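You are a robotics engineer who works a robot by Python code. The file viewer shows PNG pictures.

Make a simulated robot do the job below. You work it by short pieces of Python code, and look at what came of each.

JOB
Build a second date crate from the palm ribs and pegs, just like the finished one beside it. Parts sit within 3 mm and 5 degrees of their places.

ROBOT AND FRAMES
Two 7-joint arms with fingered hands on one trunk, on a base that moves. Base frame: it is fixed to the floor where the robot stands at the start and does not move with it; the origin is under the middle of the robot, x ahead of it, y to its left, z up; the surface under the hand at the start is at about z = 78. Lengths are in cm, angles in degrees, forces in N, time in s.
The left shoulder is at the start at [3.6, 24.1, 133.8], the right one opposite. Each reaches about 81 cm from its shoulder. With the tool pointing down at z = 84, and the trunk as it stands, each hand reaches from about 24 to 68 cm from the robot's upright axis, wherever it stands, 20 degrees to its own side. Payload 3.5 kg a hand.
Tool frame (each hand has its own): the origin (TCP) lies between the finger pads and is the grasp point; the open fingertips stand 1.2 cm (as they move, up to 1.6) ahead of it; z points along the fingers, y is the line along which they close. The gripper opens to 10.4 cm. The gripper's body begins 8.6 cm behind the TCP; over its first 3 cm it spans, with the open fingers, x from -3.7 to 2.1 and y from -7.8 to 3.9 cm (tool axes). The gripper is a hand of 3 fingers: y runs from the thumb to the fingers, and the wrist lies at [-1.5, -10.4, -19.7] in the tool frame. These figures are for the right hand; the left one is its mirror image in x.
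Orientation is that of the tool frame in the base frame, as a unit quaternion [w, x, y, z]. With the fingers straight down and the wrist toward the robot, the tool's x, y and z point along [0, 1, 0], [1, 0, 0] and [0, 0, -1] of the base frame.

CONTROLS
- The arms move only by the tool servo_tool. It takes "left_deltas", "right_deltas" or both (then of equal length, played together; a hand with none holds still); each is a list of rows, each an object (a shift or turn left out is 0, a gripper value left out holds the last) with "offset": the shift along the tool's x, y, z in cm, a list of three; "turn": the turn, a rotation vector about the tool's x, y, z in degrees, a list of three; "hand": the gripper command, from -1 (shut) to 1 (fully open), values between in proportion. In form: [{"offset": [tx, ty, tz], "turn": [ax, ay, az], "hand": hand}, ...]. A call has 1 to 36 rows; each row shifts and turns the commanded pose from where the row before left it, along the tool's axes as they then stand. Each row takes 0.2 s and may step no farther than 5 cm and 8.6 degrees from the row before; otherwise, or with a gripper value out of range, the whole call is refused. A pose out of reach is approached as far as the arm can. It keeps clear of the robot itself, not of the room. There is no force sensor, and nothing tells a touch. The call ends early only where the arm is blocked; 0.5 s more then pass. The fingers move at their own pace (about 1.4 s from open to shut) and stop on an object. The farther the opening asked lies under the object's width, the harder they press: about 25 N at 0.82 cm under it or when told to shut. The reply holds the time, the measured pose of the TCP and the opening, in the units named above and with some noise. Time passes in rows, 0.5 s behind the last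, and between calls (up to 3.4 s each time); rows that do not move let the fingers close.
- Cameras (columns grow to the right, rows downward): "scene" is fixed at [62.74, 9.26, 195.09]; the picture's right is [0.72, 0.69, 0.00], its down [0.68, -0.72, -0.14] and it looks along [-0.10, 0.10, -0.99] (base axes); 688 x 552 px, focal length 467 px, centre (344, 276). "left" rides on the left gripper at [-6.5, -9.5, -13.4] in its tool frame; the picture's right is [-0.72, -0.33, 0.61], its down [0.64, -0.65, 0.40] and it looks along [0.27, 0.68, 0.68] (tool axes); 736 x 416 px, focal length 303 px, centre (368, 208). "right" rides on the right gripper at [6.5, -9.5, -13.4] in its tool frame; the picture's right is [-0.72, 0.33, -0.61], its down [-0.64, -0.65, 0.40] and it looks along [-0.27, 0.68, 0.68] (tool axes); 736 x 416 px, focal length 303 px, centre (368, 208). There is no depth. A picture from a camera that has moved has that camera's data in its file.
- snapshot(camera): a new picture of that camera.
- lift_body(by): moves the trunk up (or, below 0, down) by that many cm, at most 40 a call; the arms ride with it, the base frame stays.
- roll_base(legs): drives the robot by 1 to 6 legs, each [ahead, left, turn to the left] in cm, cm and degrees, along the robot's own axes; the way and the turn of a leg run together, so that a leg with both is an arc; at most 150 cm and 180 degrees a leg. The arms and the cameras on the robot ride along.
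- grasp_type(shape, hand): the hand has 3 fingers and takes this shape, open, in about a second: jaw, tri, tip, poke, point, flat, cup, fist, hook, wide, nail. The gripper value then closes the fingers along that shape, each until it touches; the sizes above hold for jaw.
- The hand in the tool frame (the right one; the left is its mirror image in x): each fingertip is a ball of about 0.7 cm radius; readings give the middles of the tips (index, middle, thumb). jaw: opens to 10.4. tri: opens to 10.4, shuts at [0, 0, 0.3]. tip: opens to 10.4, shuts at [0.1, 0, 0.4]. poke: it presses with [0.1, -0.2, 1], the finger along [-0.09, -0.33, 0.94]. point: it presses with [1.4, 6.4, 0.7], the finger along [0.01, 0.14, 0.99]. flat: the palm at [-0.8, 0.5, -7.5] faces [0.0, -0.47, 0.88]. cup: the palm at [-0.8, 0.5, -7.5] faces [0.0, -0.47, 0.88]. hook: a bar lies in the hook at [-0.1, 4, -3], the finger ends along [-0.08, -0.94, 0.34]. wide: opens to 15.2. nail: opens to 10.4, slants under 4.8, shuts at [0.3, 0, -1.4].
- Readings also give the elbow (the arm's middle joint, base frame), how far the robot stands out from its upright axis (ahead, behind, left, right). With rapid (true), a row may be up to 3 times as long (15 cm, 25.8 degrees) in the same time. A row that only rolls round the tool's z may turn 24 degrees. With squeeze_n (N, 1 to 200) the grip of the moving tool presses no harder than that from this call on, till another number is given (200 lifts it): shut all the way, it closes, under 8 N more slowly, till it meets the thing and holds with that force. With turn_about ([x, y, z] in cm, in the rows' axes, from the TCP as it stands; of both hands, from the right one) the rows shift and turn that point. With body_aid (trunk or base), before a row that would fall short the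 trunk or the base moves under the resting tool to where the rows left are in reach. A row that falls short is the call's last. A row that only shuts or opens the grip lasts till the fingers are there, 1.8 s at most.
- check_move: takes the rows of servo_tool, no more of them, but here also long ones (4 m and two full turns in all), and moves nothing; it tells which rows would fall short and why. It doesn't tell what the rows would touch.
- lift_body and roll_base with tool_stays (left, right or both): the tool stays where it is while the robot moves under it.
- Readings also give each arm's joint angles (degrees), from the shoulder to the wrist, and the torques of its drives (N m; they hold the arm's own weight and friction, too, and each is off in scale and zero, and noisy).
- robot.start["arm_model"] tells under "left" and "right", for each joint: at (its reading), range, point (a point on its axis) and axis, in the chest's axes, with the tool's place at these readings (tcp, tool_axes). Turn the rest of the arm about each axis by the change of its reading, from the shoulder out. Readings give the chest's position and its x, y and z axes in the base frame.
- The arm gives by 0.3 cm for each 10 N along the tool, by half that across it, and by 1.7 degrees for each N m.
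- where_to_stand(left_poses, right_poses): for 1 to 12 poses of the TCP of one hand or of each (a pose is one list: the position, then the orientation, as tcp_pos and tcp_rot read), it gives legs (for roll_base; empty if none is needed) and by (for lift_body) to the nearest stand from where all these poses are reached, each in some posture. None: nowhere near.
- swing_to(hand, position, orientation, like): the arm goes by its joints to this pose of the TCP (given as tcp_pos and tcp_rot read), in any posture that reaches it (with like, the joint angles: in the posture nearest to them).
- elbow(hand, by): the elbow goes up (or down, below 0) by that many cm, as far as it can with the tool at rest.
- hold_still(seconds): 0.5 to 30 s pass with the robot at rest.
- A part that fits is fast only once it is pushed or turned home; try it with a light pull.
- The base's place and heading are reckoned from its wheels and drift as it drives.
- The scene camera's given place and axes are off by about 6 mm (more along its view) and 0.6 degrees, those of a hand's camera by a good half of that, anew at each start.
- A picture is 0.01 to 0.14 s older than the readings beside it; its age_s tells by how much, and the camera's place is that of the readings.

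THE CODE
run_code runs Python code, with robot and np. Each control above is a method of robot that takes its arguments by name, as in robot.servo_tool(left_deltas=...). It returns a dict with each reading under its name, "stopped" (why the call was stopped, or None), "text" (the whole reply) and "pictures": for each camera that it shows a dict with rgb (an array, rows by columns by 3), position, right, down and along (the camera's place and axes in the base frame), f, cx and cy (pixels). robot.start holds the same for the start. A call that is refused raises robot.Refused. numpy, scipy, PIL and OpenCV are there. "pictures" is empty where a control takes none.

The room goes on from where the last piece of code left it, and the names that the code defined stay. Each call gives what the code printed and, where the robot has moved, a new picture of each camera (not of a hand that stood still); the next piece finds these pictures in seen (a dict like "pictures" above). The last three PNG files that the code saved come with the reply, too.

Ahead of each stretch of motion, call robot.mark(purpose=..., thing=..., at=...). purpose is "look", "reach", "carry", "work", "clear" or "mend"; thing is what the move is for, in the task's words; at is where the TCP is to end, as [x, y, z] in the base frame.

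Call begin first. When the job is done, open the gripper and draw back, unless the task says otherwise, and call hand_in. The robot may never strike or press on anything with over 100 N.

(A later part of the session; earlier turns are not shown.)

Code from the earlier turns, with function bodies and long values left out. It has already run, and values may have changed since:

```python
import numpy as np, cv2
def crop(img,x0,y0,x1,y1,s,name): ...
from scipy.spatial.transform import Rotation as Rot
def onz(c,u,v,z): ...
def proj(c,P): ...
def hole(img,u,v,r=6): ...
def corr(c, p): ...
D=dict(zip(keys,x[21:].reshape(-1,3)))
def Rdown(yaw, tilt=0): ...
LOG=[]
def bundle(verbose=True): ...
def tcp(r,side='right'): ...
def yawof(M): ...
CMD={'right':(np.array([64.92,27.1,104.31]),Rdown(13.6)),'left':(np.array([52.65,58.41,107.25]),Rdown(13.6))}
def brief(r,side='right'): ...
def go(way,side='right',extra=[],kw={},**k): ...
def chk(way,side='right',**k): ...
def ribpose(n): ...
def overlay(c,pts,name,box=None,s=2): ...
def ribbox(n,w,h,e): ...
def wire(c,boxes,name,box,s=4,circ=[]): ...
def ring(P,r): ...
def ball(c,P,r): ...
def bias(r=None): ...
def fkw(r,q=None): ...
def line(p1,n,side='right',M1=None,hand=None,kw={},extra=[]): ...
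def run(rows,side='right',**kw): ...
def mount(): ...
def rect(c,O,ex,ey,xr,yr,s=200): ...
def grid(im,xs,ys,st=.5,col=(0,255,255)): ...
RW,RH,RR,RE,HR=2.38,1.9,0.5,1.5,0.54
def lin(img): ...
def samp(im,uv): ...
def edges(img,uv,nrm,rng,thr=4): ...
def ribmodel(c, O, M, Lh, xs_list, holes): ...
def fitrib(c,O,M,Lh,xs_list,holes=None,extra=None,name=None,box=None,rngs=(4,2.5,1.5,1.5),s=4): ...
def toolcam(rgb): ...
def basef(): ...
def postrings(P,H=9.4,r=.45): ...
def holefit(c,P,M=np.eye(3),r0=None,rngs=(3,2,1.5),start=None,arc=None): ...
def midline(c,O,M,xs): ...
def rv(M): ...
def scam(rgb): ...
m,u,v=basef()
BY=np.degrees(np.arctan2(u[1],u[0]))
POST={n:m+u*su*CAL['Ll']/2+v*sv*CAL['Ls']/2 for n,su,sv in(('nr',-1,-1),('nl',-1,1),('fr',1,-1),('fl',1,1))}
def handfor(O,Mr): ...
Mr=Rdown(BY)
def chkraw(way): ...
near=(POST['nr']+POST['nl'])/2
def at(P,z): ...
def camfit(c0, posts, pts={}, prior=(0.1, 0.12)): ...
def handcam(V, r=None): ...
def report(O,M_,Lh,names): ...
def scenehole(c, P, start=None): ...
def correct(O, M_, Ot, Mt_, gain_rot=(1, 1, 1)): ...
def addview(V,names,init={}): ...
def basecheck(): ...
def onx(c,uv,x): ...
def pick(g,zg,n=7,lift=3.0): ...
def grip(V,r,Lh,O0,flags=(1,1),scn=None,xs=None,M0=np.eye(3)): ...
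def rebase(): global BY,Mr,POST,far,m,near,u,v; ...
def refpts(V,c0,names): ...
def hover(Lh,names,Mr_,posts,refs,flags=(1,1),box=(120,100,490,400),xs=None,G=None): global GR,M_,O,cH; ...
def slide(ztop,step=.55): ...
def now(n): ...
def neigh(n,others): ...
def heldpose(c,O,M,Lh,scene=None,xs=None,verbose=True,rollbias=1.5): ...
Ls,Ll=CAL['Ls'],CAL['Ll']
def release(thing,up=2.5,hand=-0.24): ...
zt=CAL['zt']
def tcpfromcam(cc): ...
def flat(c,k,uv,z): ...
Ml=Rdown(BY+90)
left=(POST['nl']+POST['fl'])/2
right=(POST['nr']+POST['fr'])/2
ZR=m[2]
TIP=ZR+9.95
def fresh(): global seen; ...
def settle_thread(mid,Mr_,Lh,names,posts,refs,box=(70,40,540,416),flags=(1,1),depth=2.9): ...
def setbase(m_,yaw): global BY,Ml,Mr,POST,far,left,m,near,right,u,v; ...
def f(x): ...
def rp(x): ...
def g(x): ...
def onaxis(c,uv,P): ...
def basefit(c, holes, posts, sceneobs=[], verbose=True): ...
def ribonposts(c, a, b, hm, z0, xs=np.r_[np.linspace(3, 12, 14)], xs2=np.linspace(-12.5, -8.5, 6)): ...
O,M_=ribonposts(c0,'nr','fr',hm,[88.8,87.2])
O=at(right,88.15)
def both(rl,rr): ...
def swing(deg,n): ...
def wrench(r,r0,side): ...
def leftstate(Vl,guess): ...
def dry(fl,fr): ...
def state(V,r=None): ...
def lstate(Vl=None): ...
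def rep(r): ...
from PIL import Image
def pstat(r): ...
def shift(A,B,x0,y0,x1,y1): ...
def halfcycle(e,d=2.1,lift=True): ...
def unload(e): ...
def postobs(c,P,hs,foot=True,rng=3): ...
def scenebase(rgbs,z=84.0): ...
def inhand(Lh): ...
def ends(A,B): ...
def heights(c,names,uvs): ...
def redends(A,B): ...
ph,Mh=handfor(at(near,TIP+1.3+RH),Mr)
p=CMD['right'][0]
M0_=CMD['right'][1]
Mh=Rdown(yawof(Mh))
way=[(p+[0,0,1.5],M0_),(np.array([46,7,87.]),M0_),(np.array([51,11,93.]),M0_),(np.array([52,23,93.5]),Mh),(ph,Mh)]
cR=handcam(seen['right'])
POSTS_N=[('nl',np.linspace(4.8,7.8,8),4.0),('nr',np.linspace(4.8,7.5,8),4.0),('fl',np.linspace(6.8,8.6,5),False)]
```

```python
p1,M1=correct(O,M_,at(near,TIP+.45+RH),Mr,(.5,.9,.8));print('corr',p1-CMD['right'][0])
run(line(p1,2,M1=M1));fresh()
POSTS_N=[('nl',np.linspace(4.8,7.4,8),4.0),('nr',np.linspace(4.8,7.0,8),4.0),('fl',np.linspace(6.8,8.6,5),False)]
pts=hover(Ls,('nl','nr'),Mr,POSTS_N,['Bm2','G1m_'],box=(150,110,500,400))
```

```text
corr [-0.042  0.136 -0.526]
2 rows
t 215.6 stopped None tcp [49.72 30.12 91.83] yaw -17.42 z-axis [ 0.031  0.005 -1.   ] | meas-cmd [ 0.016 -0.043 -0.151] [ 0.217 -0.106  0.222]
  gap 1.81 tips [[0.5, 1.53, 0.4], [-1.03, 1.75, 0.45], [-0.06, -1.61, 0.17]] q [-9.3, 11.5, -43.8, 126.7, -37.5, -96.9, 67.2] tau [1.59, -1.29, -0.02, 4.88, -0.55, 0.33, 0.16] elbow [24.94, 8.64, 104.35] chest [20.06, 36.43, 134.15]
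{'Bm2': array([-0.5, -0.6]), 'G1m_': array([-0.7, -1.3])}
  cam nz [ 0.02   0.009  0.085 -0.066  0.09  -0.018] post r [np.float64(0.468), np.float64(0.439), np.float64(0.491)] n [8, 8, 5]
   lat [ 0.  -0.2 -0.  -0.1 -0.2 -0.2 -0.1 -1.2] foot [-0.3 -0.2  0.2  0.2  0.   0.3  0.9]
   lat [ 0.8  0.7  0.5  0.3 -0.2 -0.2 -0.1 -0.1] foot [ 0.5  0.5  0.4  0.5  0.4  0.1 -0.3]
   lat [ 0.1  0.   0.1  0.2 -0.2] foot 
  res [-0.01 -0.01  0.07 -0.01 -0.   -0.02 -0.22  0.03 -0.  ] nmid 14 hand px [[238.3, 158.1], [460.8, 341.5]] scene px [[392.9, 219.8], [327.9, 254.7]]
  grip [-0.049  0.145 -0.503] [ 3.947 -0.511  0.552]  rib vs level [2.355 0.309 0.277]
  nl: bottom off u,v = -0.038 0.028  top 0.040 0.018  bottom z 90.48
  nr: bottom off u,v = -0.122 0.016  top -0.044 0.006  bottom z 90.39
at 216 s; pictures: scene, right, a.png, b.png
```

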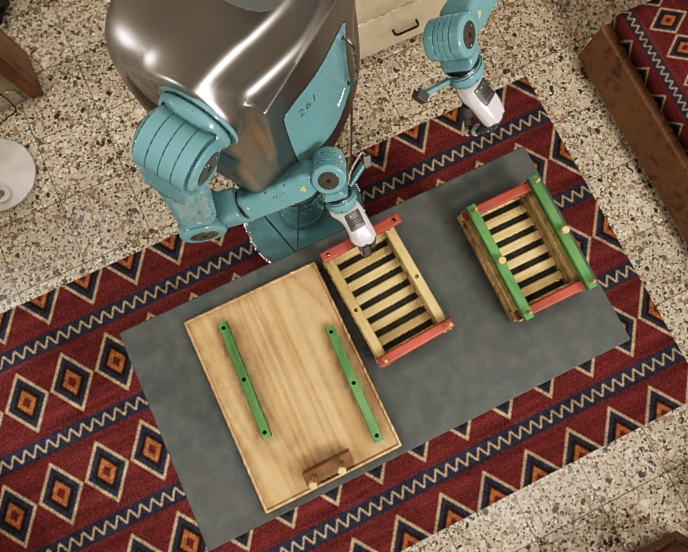

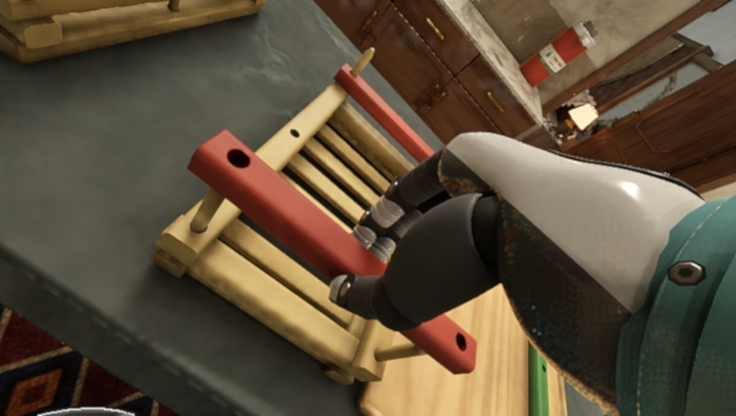

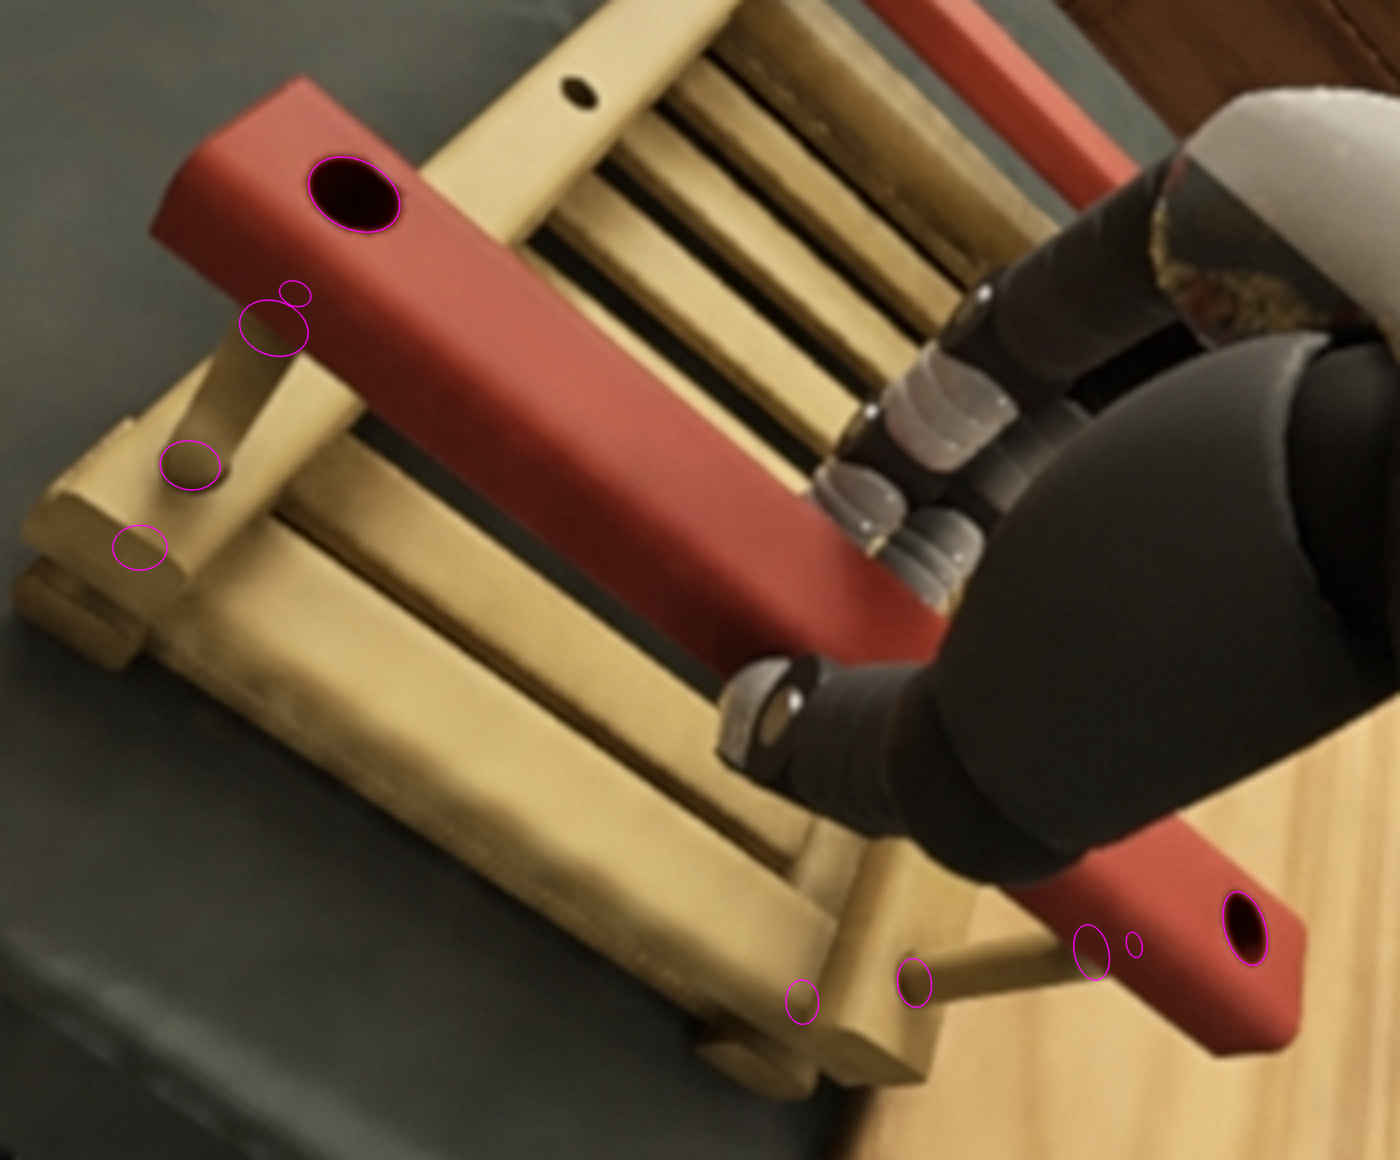

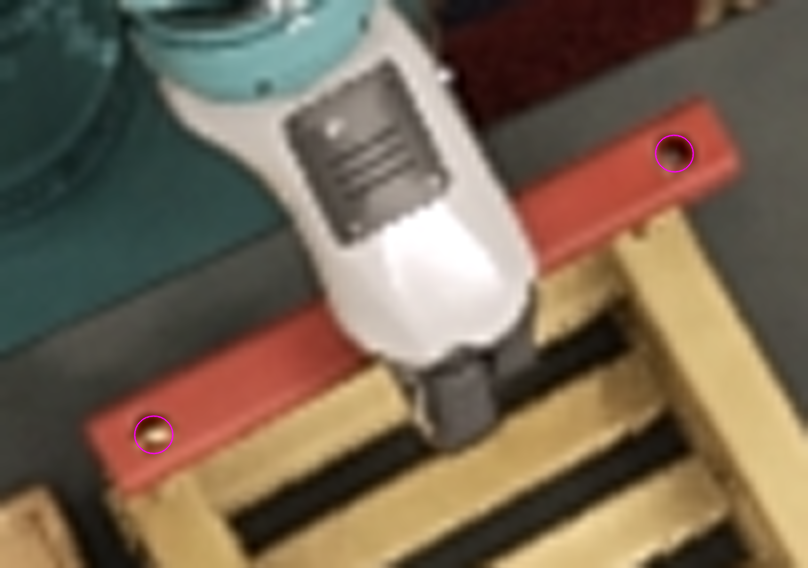

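```python
rbefore=LOG[-1]; Abefore=seen['right']['rgb'].copy(); H0=[np.array([238.3,158.1]),np.array([460.8,341.5])]; nz=np.array([.04,-.01,.075,-.04,.085,0])
def level(names):
    fresh()
    print('F',wrench(LOG[-1],rbefore,'right')[0])
    sh=redends(Abefore,seen['right']['rgb']); print(sh)
    c0=handcam(seen['right'])
    hz=heights(corr(c0,nz),names,[H0[0]+sh[0],H0[1]+sh[1]])
    t=np.degrees((hz[0]-hz[1])/17); print('tilt',t)
    crop(seen['right']['rgb'],180,100,520,380,4,'/tmp/a.png'); return hz,t
p1,M1=correct(O,M_,at(near,TIP+.3+RH),Mr,(.25,0.3,.7));d=p1-CMD['right'][0];p1=CMD['right'][0]+d*[.8,.8,1]; print(d)
r=run(line(p1,1,M1=M1)+line(p1-[0,0,2.8],9))
hz,t=level(('nl','nr'))
```

```text
[ 0.001 -0.014 -0.199]
10 rows
t 217.9 stopped None tcp [49.8  30.   88.91] yaw -17.0 z-axis [ 0.041 -0.005 -0.999] | meas-cmd [ 0.096 -0.152 -0.072] [-0.108 -0.136  0.431]
  gap 1.82 tips [[0.5, 1.53, 0.4], [-1.08, 1.71, 0.48], [-0.06, -1.61, 0.17]] q [-10.2, 12.3, -43.9, 121.4, -38.0, -91.6, 70.7] tau [1.48, -0.82, 0.09, 5.39, -0.58, 0.3, 0.11] elbow [24.07, 8.14, 104.59] chest [20.06, 36.44, 134.15]
F [ 0.627  0.341 -1.244]
[array([-0.694,  0.877], dtype=float32), array([ 0.415, -0.011], dtype=float32)]
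   nl z 89.33 res [-1.1 -0.7]
   nr z 89.5 res [0.1 0.5]
tilt -0.5438194338121816
at 218 s; pictures: scene, right, a.png
```

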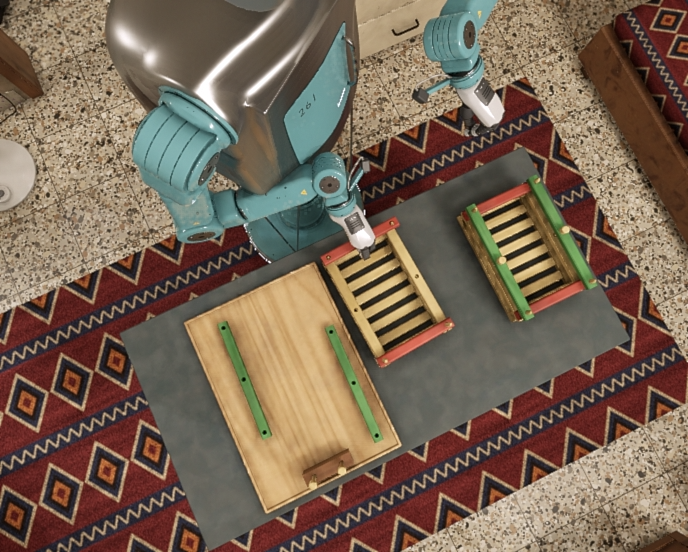

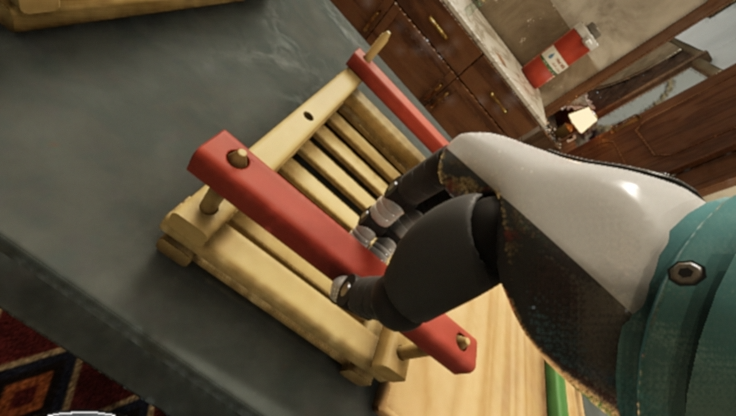

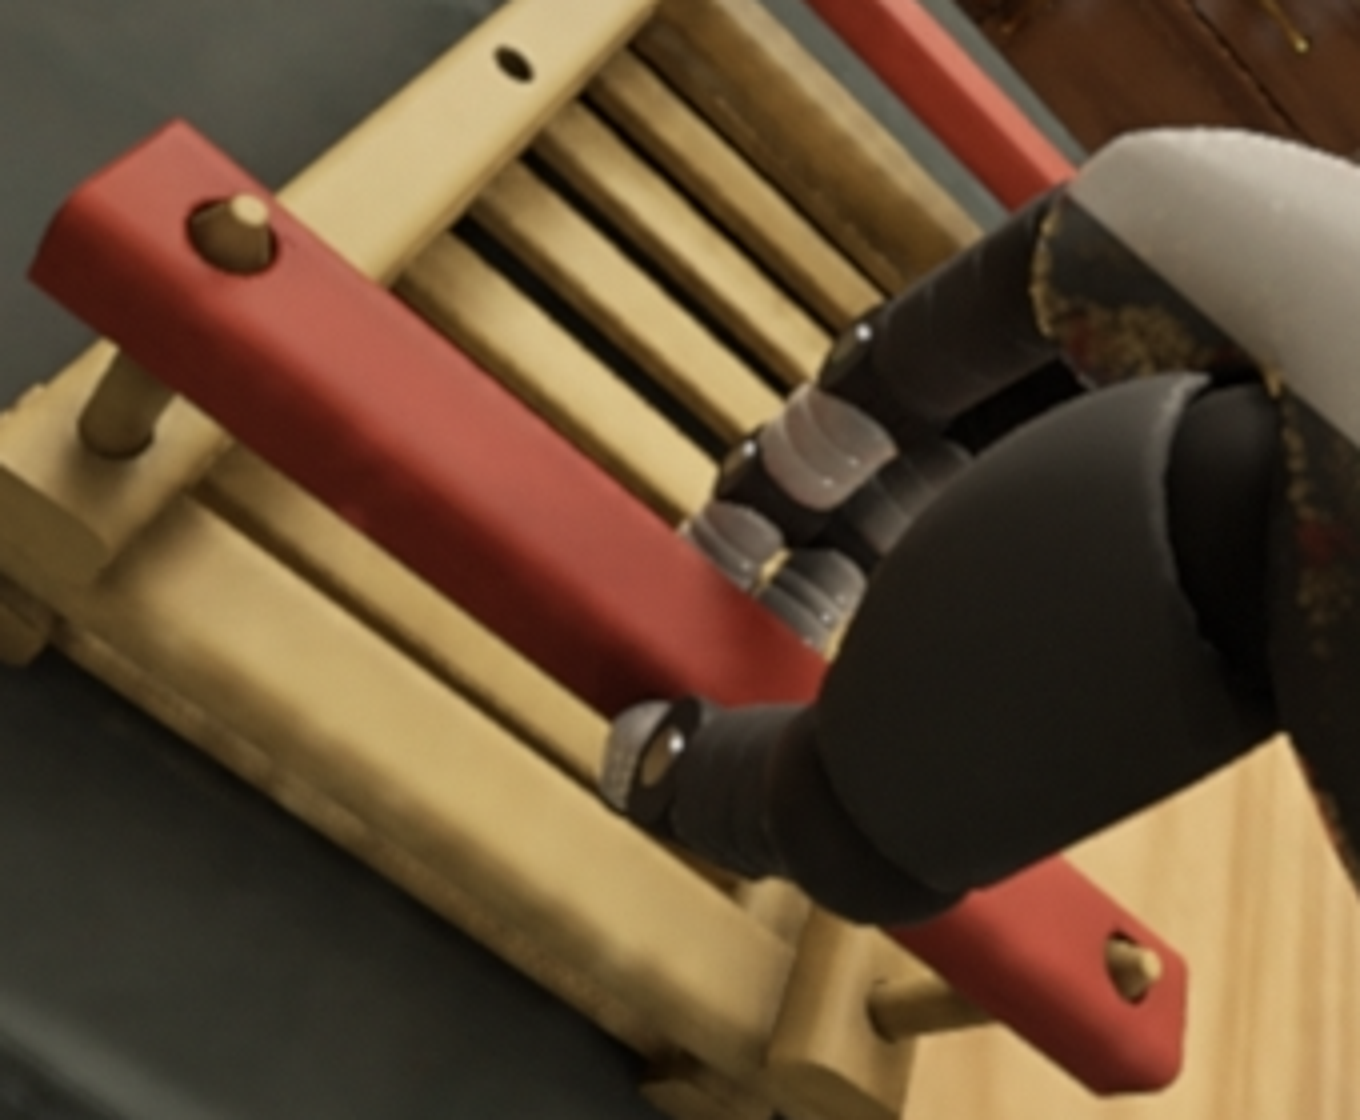

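```python
p0,M0_=CMD['right']
r=run(line(p0-[0,0,1.6],5))
hz,t=level(('nl','nr'))
if abs(t)<1.0:
    p0,M0_=CMD['right']; d=np.mean(hz)-86.0+0.1
    r=run(line(p0-[0,0,d],6))
    hz,t=level(('nl','nr'))
```

```text
5 rows
t 219.2 stopped None tcp [49.72 29.99 87.15] yaw -17.0 z-axis [ 0.041 -0.005 -0.999] | meas-cmd [ 0.016 -0.162 -0.232] [-0.108 -0.136  0.431]
  gap 1.82 tips [[0.5, 1.53, 0.4], [-1.08, 1.71, 0.48], [-0.06, -1.61, 0.17]] q [-10.7, 12.4, -43.8, 118.1, -38.3, -88.6, 72.9] tau [0.81, -1.94, -0.65, 4.99, -0.25, 0.19, 0.06] elbow [24.03, 7.9, 104.66] chest [20.08, 36.43, 134.15]
F [ 2.396 -0.222 -1.016]
[array([ 1.   , -1.695], dtype=float32), array([-1.929,  1.361], dtype=float32)]
   nl z 87.82 res [-0.9 -0.6]
   nr z 87.65 res [-0.3 -1.7]
tilt 0.5756593050411308
6 rows
t 220.7 stopped None tcp [49.67 30.13 85.4 ] yaw -17.0 z-axis [ 0.041 -0.005 -0.999] | meas-cmd [-0.034 -0.022 -0.144] [-0.108 -0.136  0.431]
  gap 1.82 tips [[0.5, 1.53, 0.4], [-1.09, 1.76, 0.32], [-0.06, -1.61, 0.17]] q [-10.4, 12.9, -44.1, 114.7, -38.0, -86.0, 75.5] tau [1.64, -1.7, 0.01, 5.36, -0.53, 0.05, 0.02] elbow [24.2, 7.51, 104.78] chest [20.06, 36.44, 134.15]
F [ 2.037  0.976 -2.439]
[array([-0.765,  0.632], dtype=float32), array([-0.35 ,  1.095], dtype=float32)]
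   nl z 85.82 res [1.8 1.1]
   nr z 85.87 res [-0.1 -0.6]
tilt -0.17573422584547457
at 221 s; pictures: scene, right, a.png
```

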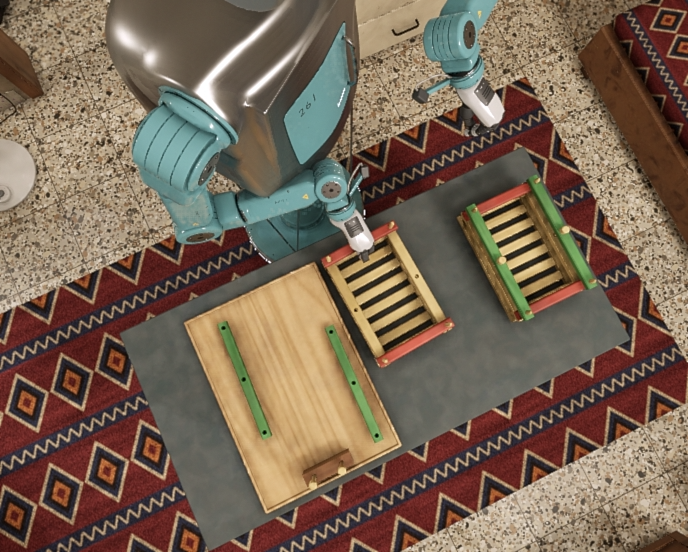

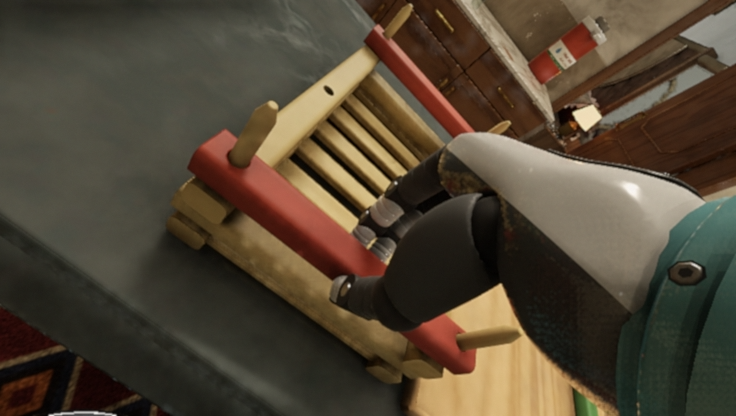

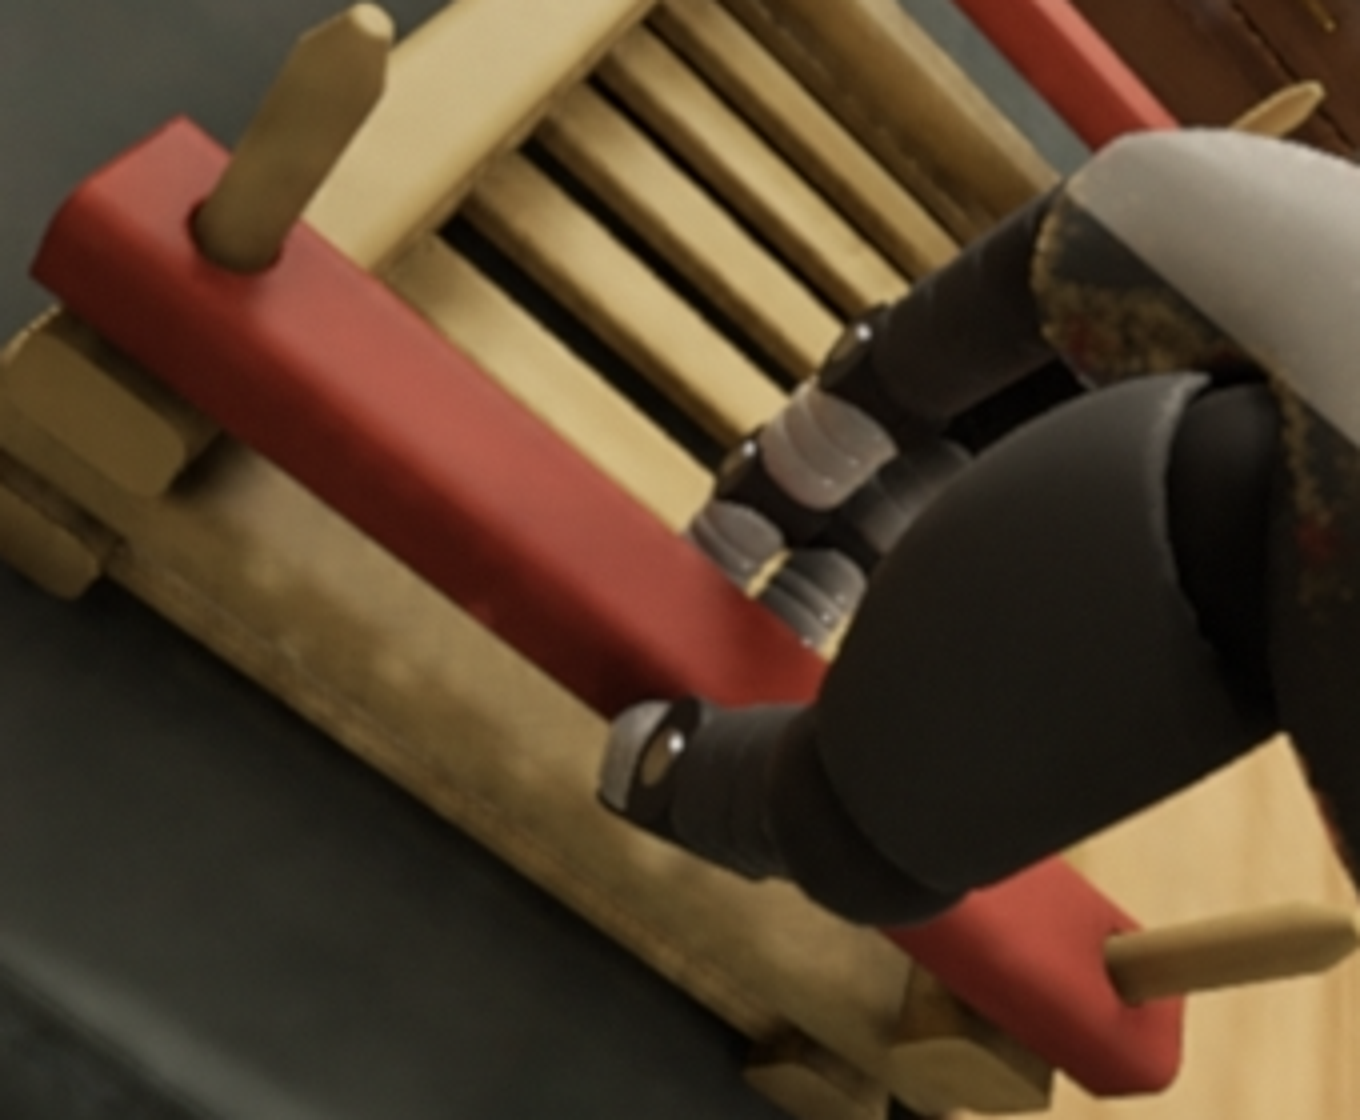

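```python
q=now('G2'); c=(q['a']+q['b'])/2; d=q['b']-q['a']; y=np.degrees(np.arctan2(d[1],d[0]))+90; print(c,y)
cs=scam(seen['scene']['rgb'])
crop(seen['scene']['rgb'],310,310,420,460,6,'/tmp/a.png')
p=CMD['right'][0]
way=[(p+[1.5,-0.7,7],Rdown(-16)),(np.array([58,20,93.5]),Rdown(12)),(np.array([67.5,8,91.5]),Rdown(52)),(at(c,86.3)+[-0.5,0.2,0],Rdown(y-1)),(at(c,83.8),Rdown(y))]
post=[(at(c,80),Rdown(y)),(at(c,86)+[-1,-1,0],Rdown(y)),(at(c,93.5)+[-3,3,0],Rdown(y+1)),(at(left,93.5)-5*v,Ml),(at(left,92.5),Ml),(at(left,87.4),Ml)]
chk([(p+[0,0,2.5],CMD['right'][1])]+way+post,vmax=4.5)
```

```text
[71.751  4.783 80.573] 67.49141595859676
29 every row is in reach
right fingertips at the last pose, as now bent (base frame): [[65.4, 35.7, 86.8], [66.9, 35.3, 86.9], [64.9, 32.5, 87.0]]
at 221 s; pictures: scene, a.png
```

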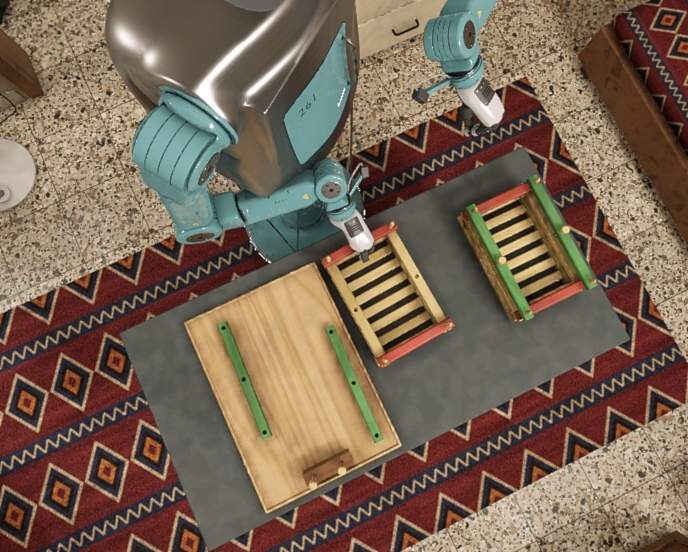

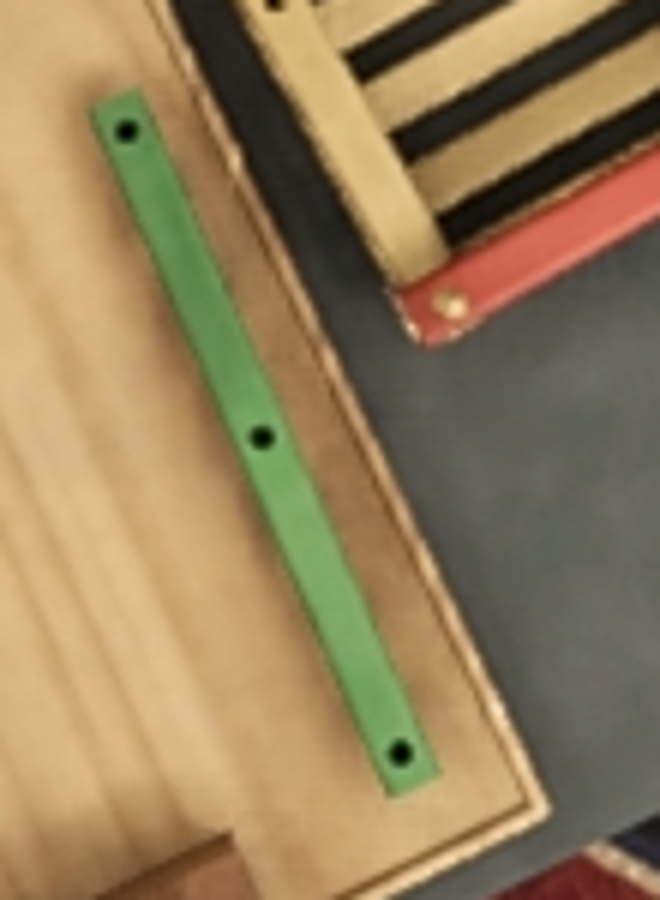

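```python
release("second red palm rib",hand=-0.35)
robot.mark(purpose="reach",thing="first green palm rib",at=[float(a) for a in at(c,80.0)])
r=go(way,vmax=3.2)
fresh()
```

```text
5 rows
t 222.9 stopped None tcp [49.82 30.08 87.86] yaw -17.0 z-axis [ 0.039 -0.006 -0.999] | meas-cmd [ 0.116 -0.072 -0.184] [-0.176 -0.043  0.429]
  gap 3.29 tips [[0.62, 2.3, 0.44], [-1.03, 2.42, 0.48], [0.01, -2.48, 0.26]] q [-10.3, 12.5, -43.8, 119.3, -37.9, -89.7, 72.1] tau [1.79, -1.55, -0.3, 5.53, -0.59, 0.12, 0.08] elbow [24.13, 8.15, 104.24] chest [20.07, 36.44, 134.14]
17 rows
t 227.1 stopped None tcp [71.93  4.83 83.77] yaw 67.99 z-axis [ 0.002 -0.    -1.   ] | meas-cmd [ 0.179  0.047 -0.03 ] [-0.022 -0.112  0.495]
  gap 3.29 tips [[0.62, 2.3, 0.44], [-1.03, 2.42, 0.48], [0.01, -2.48, 0.26]] q [28.6, 46.2, -31.8, 49.9, 98.0, -58.1, -85.0] tau [8.78, 8.73, 4.12, 2.83, 0.53, 0.01, 0.14] elbow [44.16, -3.94, 115.37] chest [20.08, 36.44, 134.18]
at 227 s; pictures: scene, right
```

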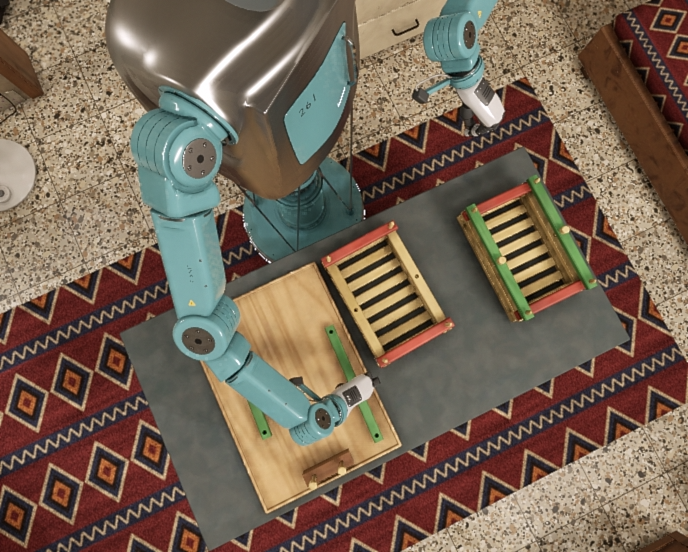

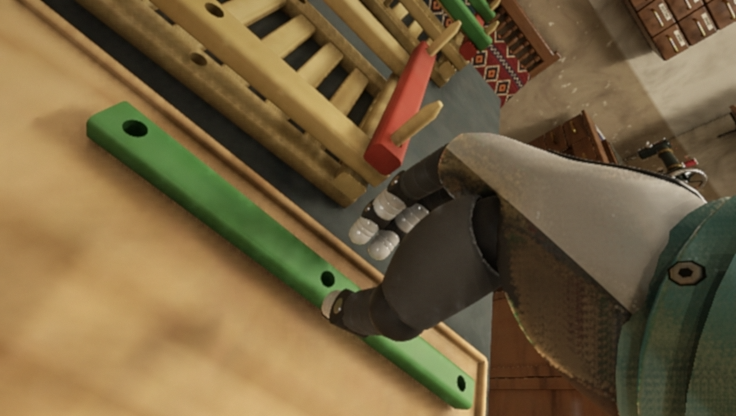

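```python
ims=[seen['scene']['rgb']]+[robot.snapshot(camera='scene')['pictures']['scene']['rgb'] for i in range(2)]
mm_,yy_=scenebase(ims); print(mm_,yy_,m,BY)
r=LOG[-1]; V=seen['right']; cR=handcam(V,r)
ha=holefit(cR,q['a'],start=hole(V['rgb'],135,128,18))[0]; hb=holefit(cR,q['b'],start=hole(V['rgb'],461,383,9))[0]; hm=holefit(cR,c,start=hole(V['rgb'],328,279,11))[0]
A=onz(cR,*ha,zt); B=onz(cR,*hb,zt); Cm=onz(cR,*hm,zt); print(A-q['a'],B-q['b'],Cm-c,np.linalg.norm(A-B))
c2=(Cm+c)/2; d=B-A; y2=(np.degrees(np.arctan2(d[1],d[0]))+90+y)/2; print(c2,y2)
if np.linalg.norm(c2-c)<0.2:
    b=np.array([0.12,0.03,-0.05])
    r=run(line(at(c2,82.2)-b,4,M1=Rdown(y2-0.3))+line(at(c2,zt-.55)-b,6))
    bb,Bm=bias()
    if bb[2]<0.12 and np.linalg.norm(rv(Bm)[:2])<.7:
        r=run([dict(hand=-1)]);Vg=robot.snapshot(camera='right')['pictures']['right'];rg_=r
```

```text
L [[65.27, 33.98, 84.0], [65.27, 33.98, 84.0], [65.27, 33.98, 84.0]] R [[60.1, 17.82, 84.0], [60.11, 17.83, 84.0], [60.11, 17.83, 84.0]] dist 16.955692136218424
[62.686 25.903 84.   ] -17.728017467755222 [62.69  25.92  79.989] -17.66
[-0.05   0.069 -0.018] [ 0.075  0.034 -0.004] [ 0.009  0.056 -0.011] 27.10665168891076
[71.756  4.811 80.568] 67.50730350712047
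10 rows
t 229.6 stopped None tcp [71.82  4.79 79.92] yaw 67.27 z-axis [ 0.     0.002 -1.   ] | meas-cmd [ 0.184  0.009 -0.143] [ 0.112 -0.023  0.06 ]
  gap 3.29 tips [[0.62, 2.3, 0.44], [-1.03, 2.42, 0.48], [0.01, -2.48, 0.26]] q [32.4, 39.4, -31.0, 35.0, 98.1, -58.0, -95.1] tau [10.11, 7.06, 2.58, 2.55, 0.53, -0.19, 0.06] elbow [45.65, -0.74, 114.13] chest [20.05, 36.43, 134.18]
1 rows
t 231.1 stopped None tcp [71.82  4.8  79.9 ] yaw 67.27 z-axis [ 0.     0.002 -1.   ] | meas-cmd [ 0.184  0.019 -0.163] [ 0.112 -0.023  0.06 ]
  gap 1.69 tips [[0.82, 1.48, 0.45], [-1.06, 1.56, 0.43], [0.03, -1.76, 0.28]] q [32.3, 39.3, -31.0, 35.1, 98.1, -58.0, -95.1] tau [9.54, 7.81, 2.71, 3.17, 0.6, -0.17, 0.09] elbow [45.65, -0.74, 114.13] chest [20.06, 36.43, 134.18]
at 231 s; pictures: scene, right
```

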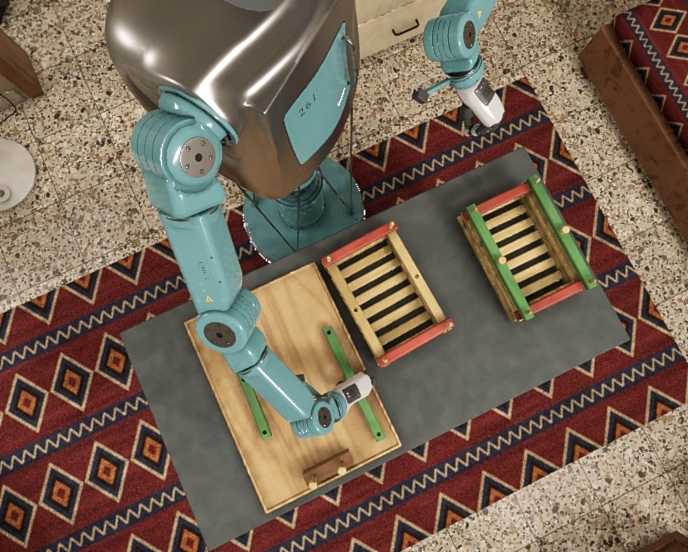

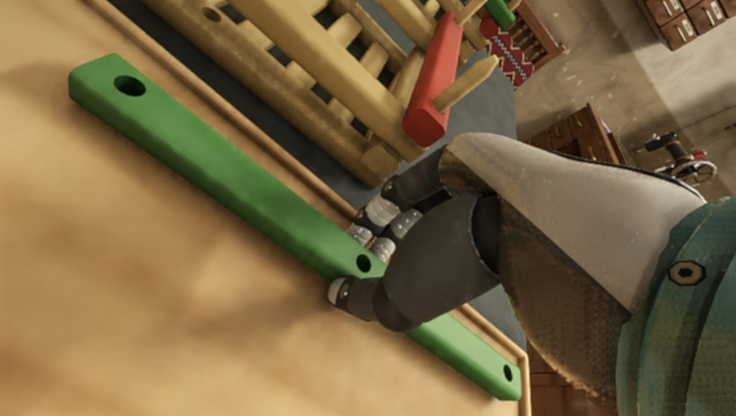

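```python
setbase(np.array([62.69,25.91,ZR]),-17.7)
D['Bm1']=at(right,84.0); D['Bm2']=at(left,84.0)
fresh()
GR=grip(seen['right'],LOG[-1],Ll,np.array([0,0,-.65]),(1,1),seen['scene']['rgb'],M0=Rot.from_rotvec([0,0,np.radians(-3)]).as_matrix())
ph,Mh=handfor(at(left,TIP+1.5+RH),Ml);p=CMD['right'][0]; M0_=CMD['right'][1]
print(ph,yawof(Mh),rv(Ml.T@Mh))
Mh=Rdown(yawof(Mh)+1.0)
way=[(p+[0,0,1.5],M0_),(p+[-1.2,0,8],M0_),(np.array([68.3,9,93.8]),Mh),(ph-v*6+[0,0,1.4],Mh),(ph,Mh)]
chk(way+[(ph-[0,0,5.5],Mh)],vmax=3.0)
```

```text
res [-0.01 -0.01  0.08  0.14  0.   -0.04 -0.11  0.14 -0.04 -0.01 -0.  ] nmid 14 hand px [[129.7, 85.4], [507.5, 372.5], [363.3, 262.9]] scene px [[328.5, 332.1], [378.3, 433.9]]
  grip [ 0.101 -0.073 -0.687] [ 1.045 -0.017 -2.519]
[65.398 34.053 92.653] 69.78039384592847 [-1.045  0.017  2.519]
18 every row is in reach
right fingertips at the last pose, as now bent (base frame): [[65.2, 35.8, 86.6], [66.9, 35.3, 86.6], [64.9, 32.4, 86.7]]
at 231 s; pictures: scene
```

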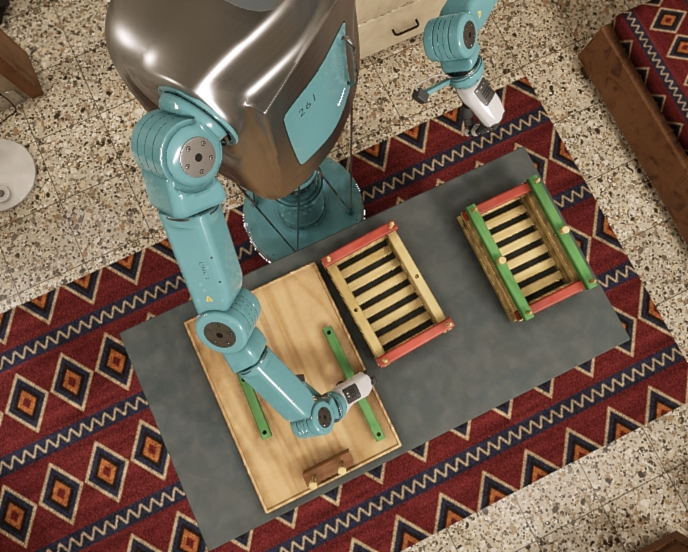

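```python
robot.mark(purpose="carry",thing="first green palm rib onto the left posts",at=[float(a) for a in at(ph,87.3)])
r=go(way,vmax=2.9,extra=[{}])
fresh()
cR=handcam(seen['right'])
for n in POST: print(n,proj(cR,at(POST[n],89.95)),proj(cR,at(POST[n],86)))
for k in ['Bm1','Bm2']: print(k,proj(cR,D[k]))
Image.fromarray(seen['right']['rgb']).resize((1472,832),Image.LANCZOS).save('/tmp/right.png')
```

```text
18 rows
t 234.8 stopped None tcp [65.49 34.11 92.54] yaw 70.89 z-axis [ 0.002 -0.    -1.   ] | meas-cmd [ 0.092  0.057 -0.113] [-0.019 -0.113  0.107]
  gap 1.63 tips [[0.63, 1.52, 0.36], [-1.08, 1.54, 0.36], [0.23, -1.83, 0.28]] q [32.8, 34.3, -46.7, 96.2, 55.9, -58.4, -19.1] tau [10.18, 2.92, 4.78, 4.44, 0.21, 0.65, 0.12] elbow [45.61, 2.38, 112.57] chest [20.08, 36.45, 134.1]
nr [-1082.061   811.251] [-583.736  632.225]
nl [126.285 126.262] [121.269 165.668]
fr [427.678 857.282] [363.511 767.58 ]
fl [467.559 378.687] [428.248 379.786]
Bm1 [ 71.574 685.809]
Bm2 [289.562 297.365]
at 235 s; pictures: scene, right, right.png
```

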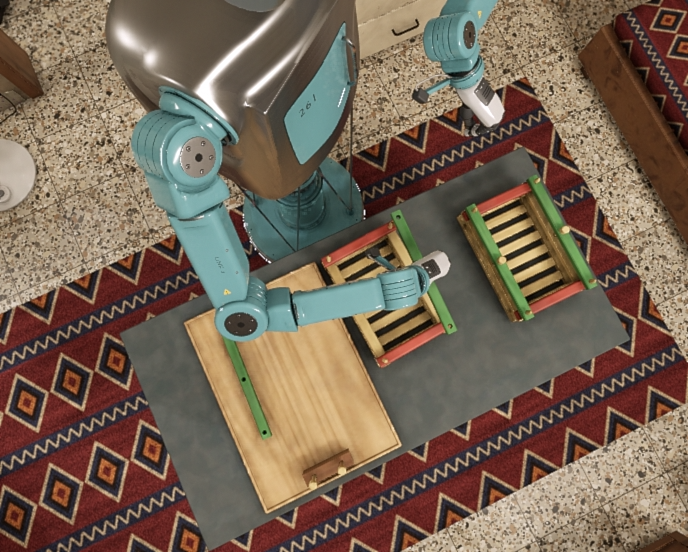

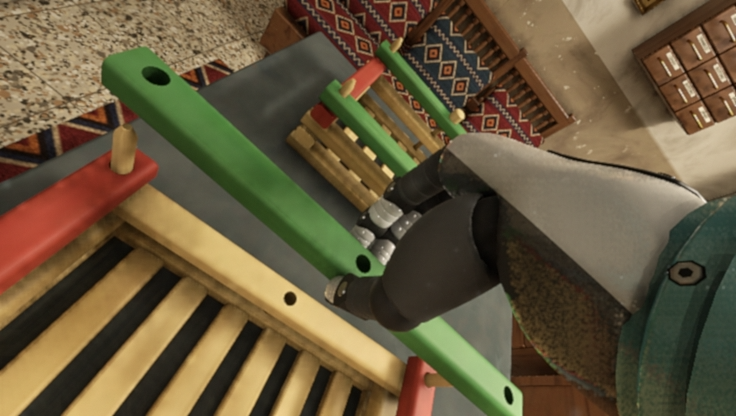

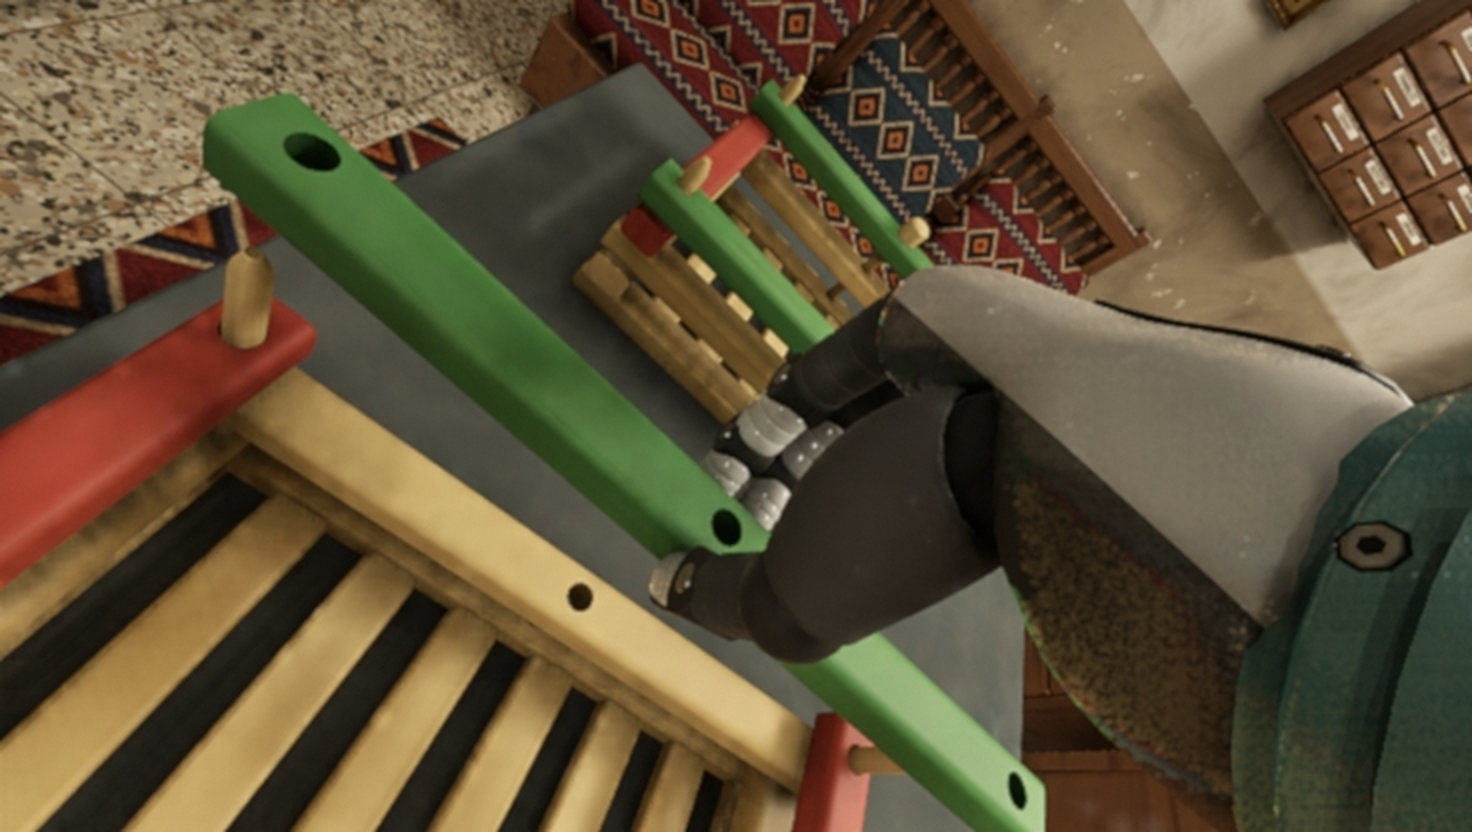

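```python
G=(np.array([0.1,-0.05,-0.68]),Rot.from_rotvec([0,0,np.radians(4.5)]).as_matrix())
ct=toolcam(seen['right']['rgb'])
for yw in [3,4,5,6]:
    Mg=Rot.from_rotvec([0,0,np.radians(yw)]).as_matrix(); print(yw,[np.round(proj(ct,G[0]+Mg[:,0]*hx),1) for hx in (13.5,-13.5,0)])
POSTS_L=[('nl',np.linspace(6.6,8.7,7),6.0),('fl',np.linspace(6.6,7.6,4),6.0)]
pts=hover(Ll,('nl','fl'),Ml,POSTS_L,['Bm2'],box=(70,30,540,416),G=G)
```

```text
3 [array([155.2,  73.5]), array([508. , 391.3]), array([364. , 261.6])]
4 [array([159.6,  72. ]), array([507.8, 395.1]), array([364. , 261.6])]
5 [array([164. ,  70.5]), array([507.6, 398.8]), array([364. , 261.6])]
6 [array([168.4,  69.2]), array([507.3, 402.6]), array([364. , 261.6])]
{'Bm2': array([0.3, 0.7])}
  cam nz [-0.023 -0.032  0.009  0.004  0.022 -0.014] post r [np.float64(0.505), np.float64(0.452)] n [7, 2]
   lat [-0.1  0.1 -0.1 -0.1 -0.2  0.5 -0.2] foot [0.5 0.5 0.3 0.3 0.6 1.  0.4]
   lat [-0.6  0.2] foot [-0.3 -0.5 -0.4 -0.6 -0.4 -0.9 -1. ]
  res [-0.02  0.    0.17 -0.13 -0.01  0.05  0.21 -0.33  0.02  0.1   0.  ] nmid 13 hand px [[155.8, 75.5], [508.1, 394.9], [363.0, 263.2]] scene px [[397.8, 216.8], [449.5, 325.7]]
  grip [ 0.142 -0.085 -0.6  ] [-0.38  -0.299  3.433]  rib vs level [-0.397 -0.417  4.846]
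  nl: bottom off u,v = 0.090 1.235  top 0.076 1.223  bottom z 91.15
  fl: bottom off u,v = -0.003 -1.047  top -0.018 -1.059  bottom z 91.33
at 235 s; pictures: a.png, b.png
```

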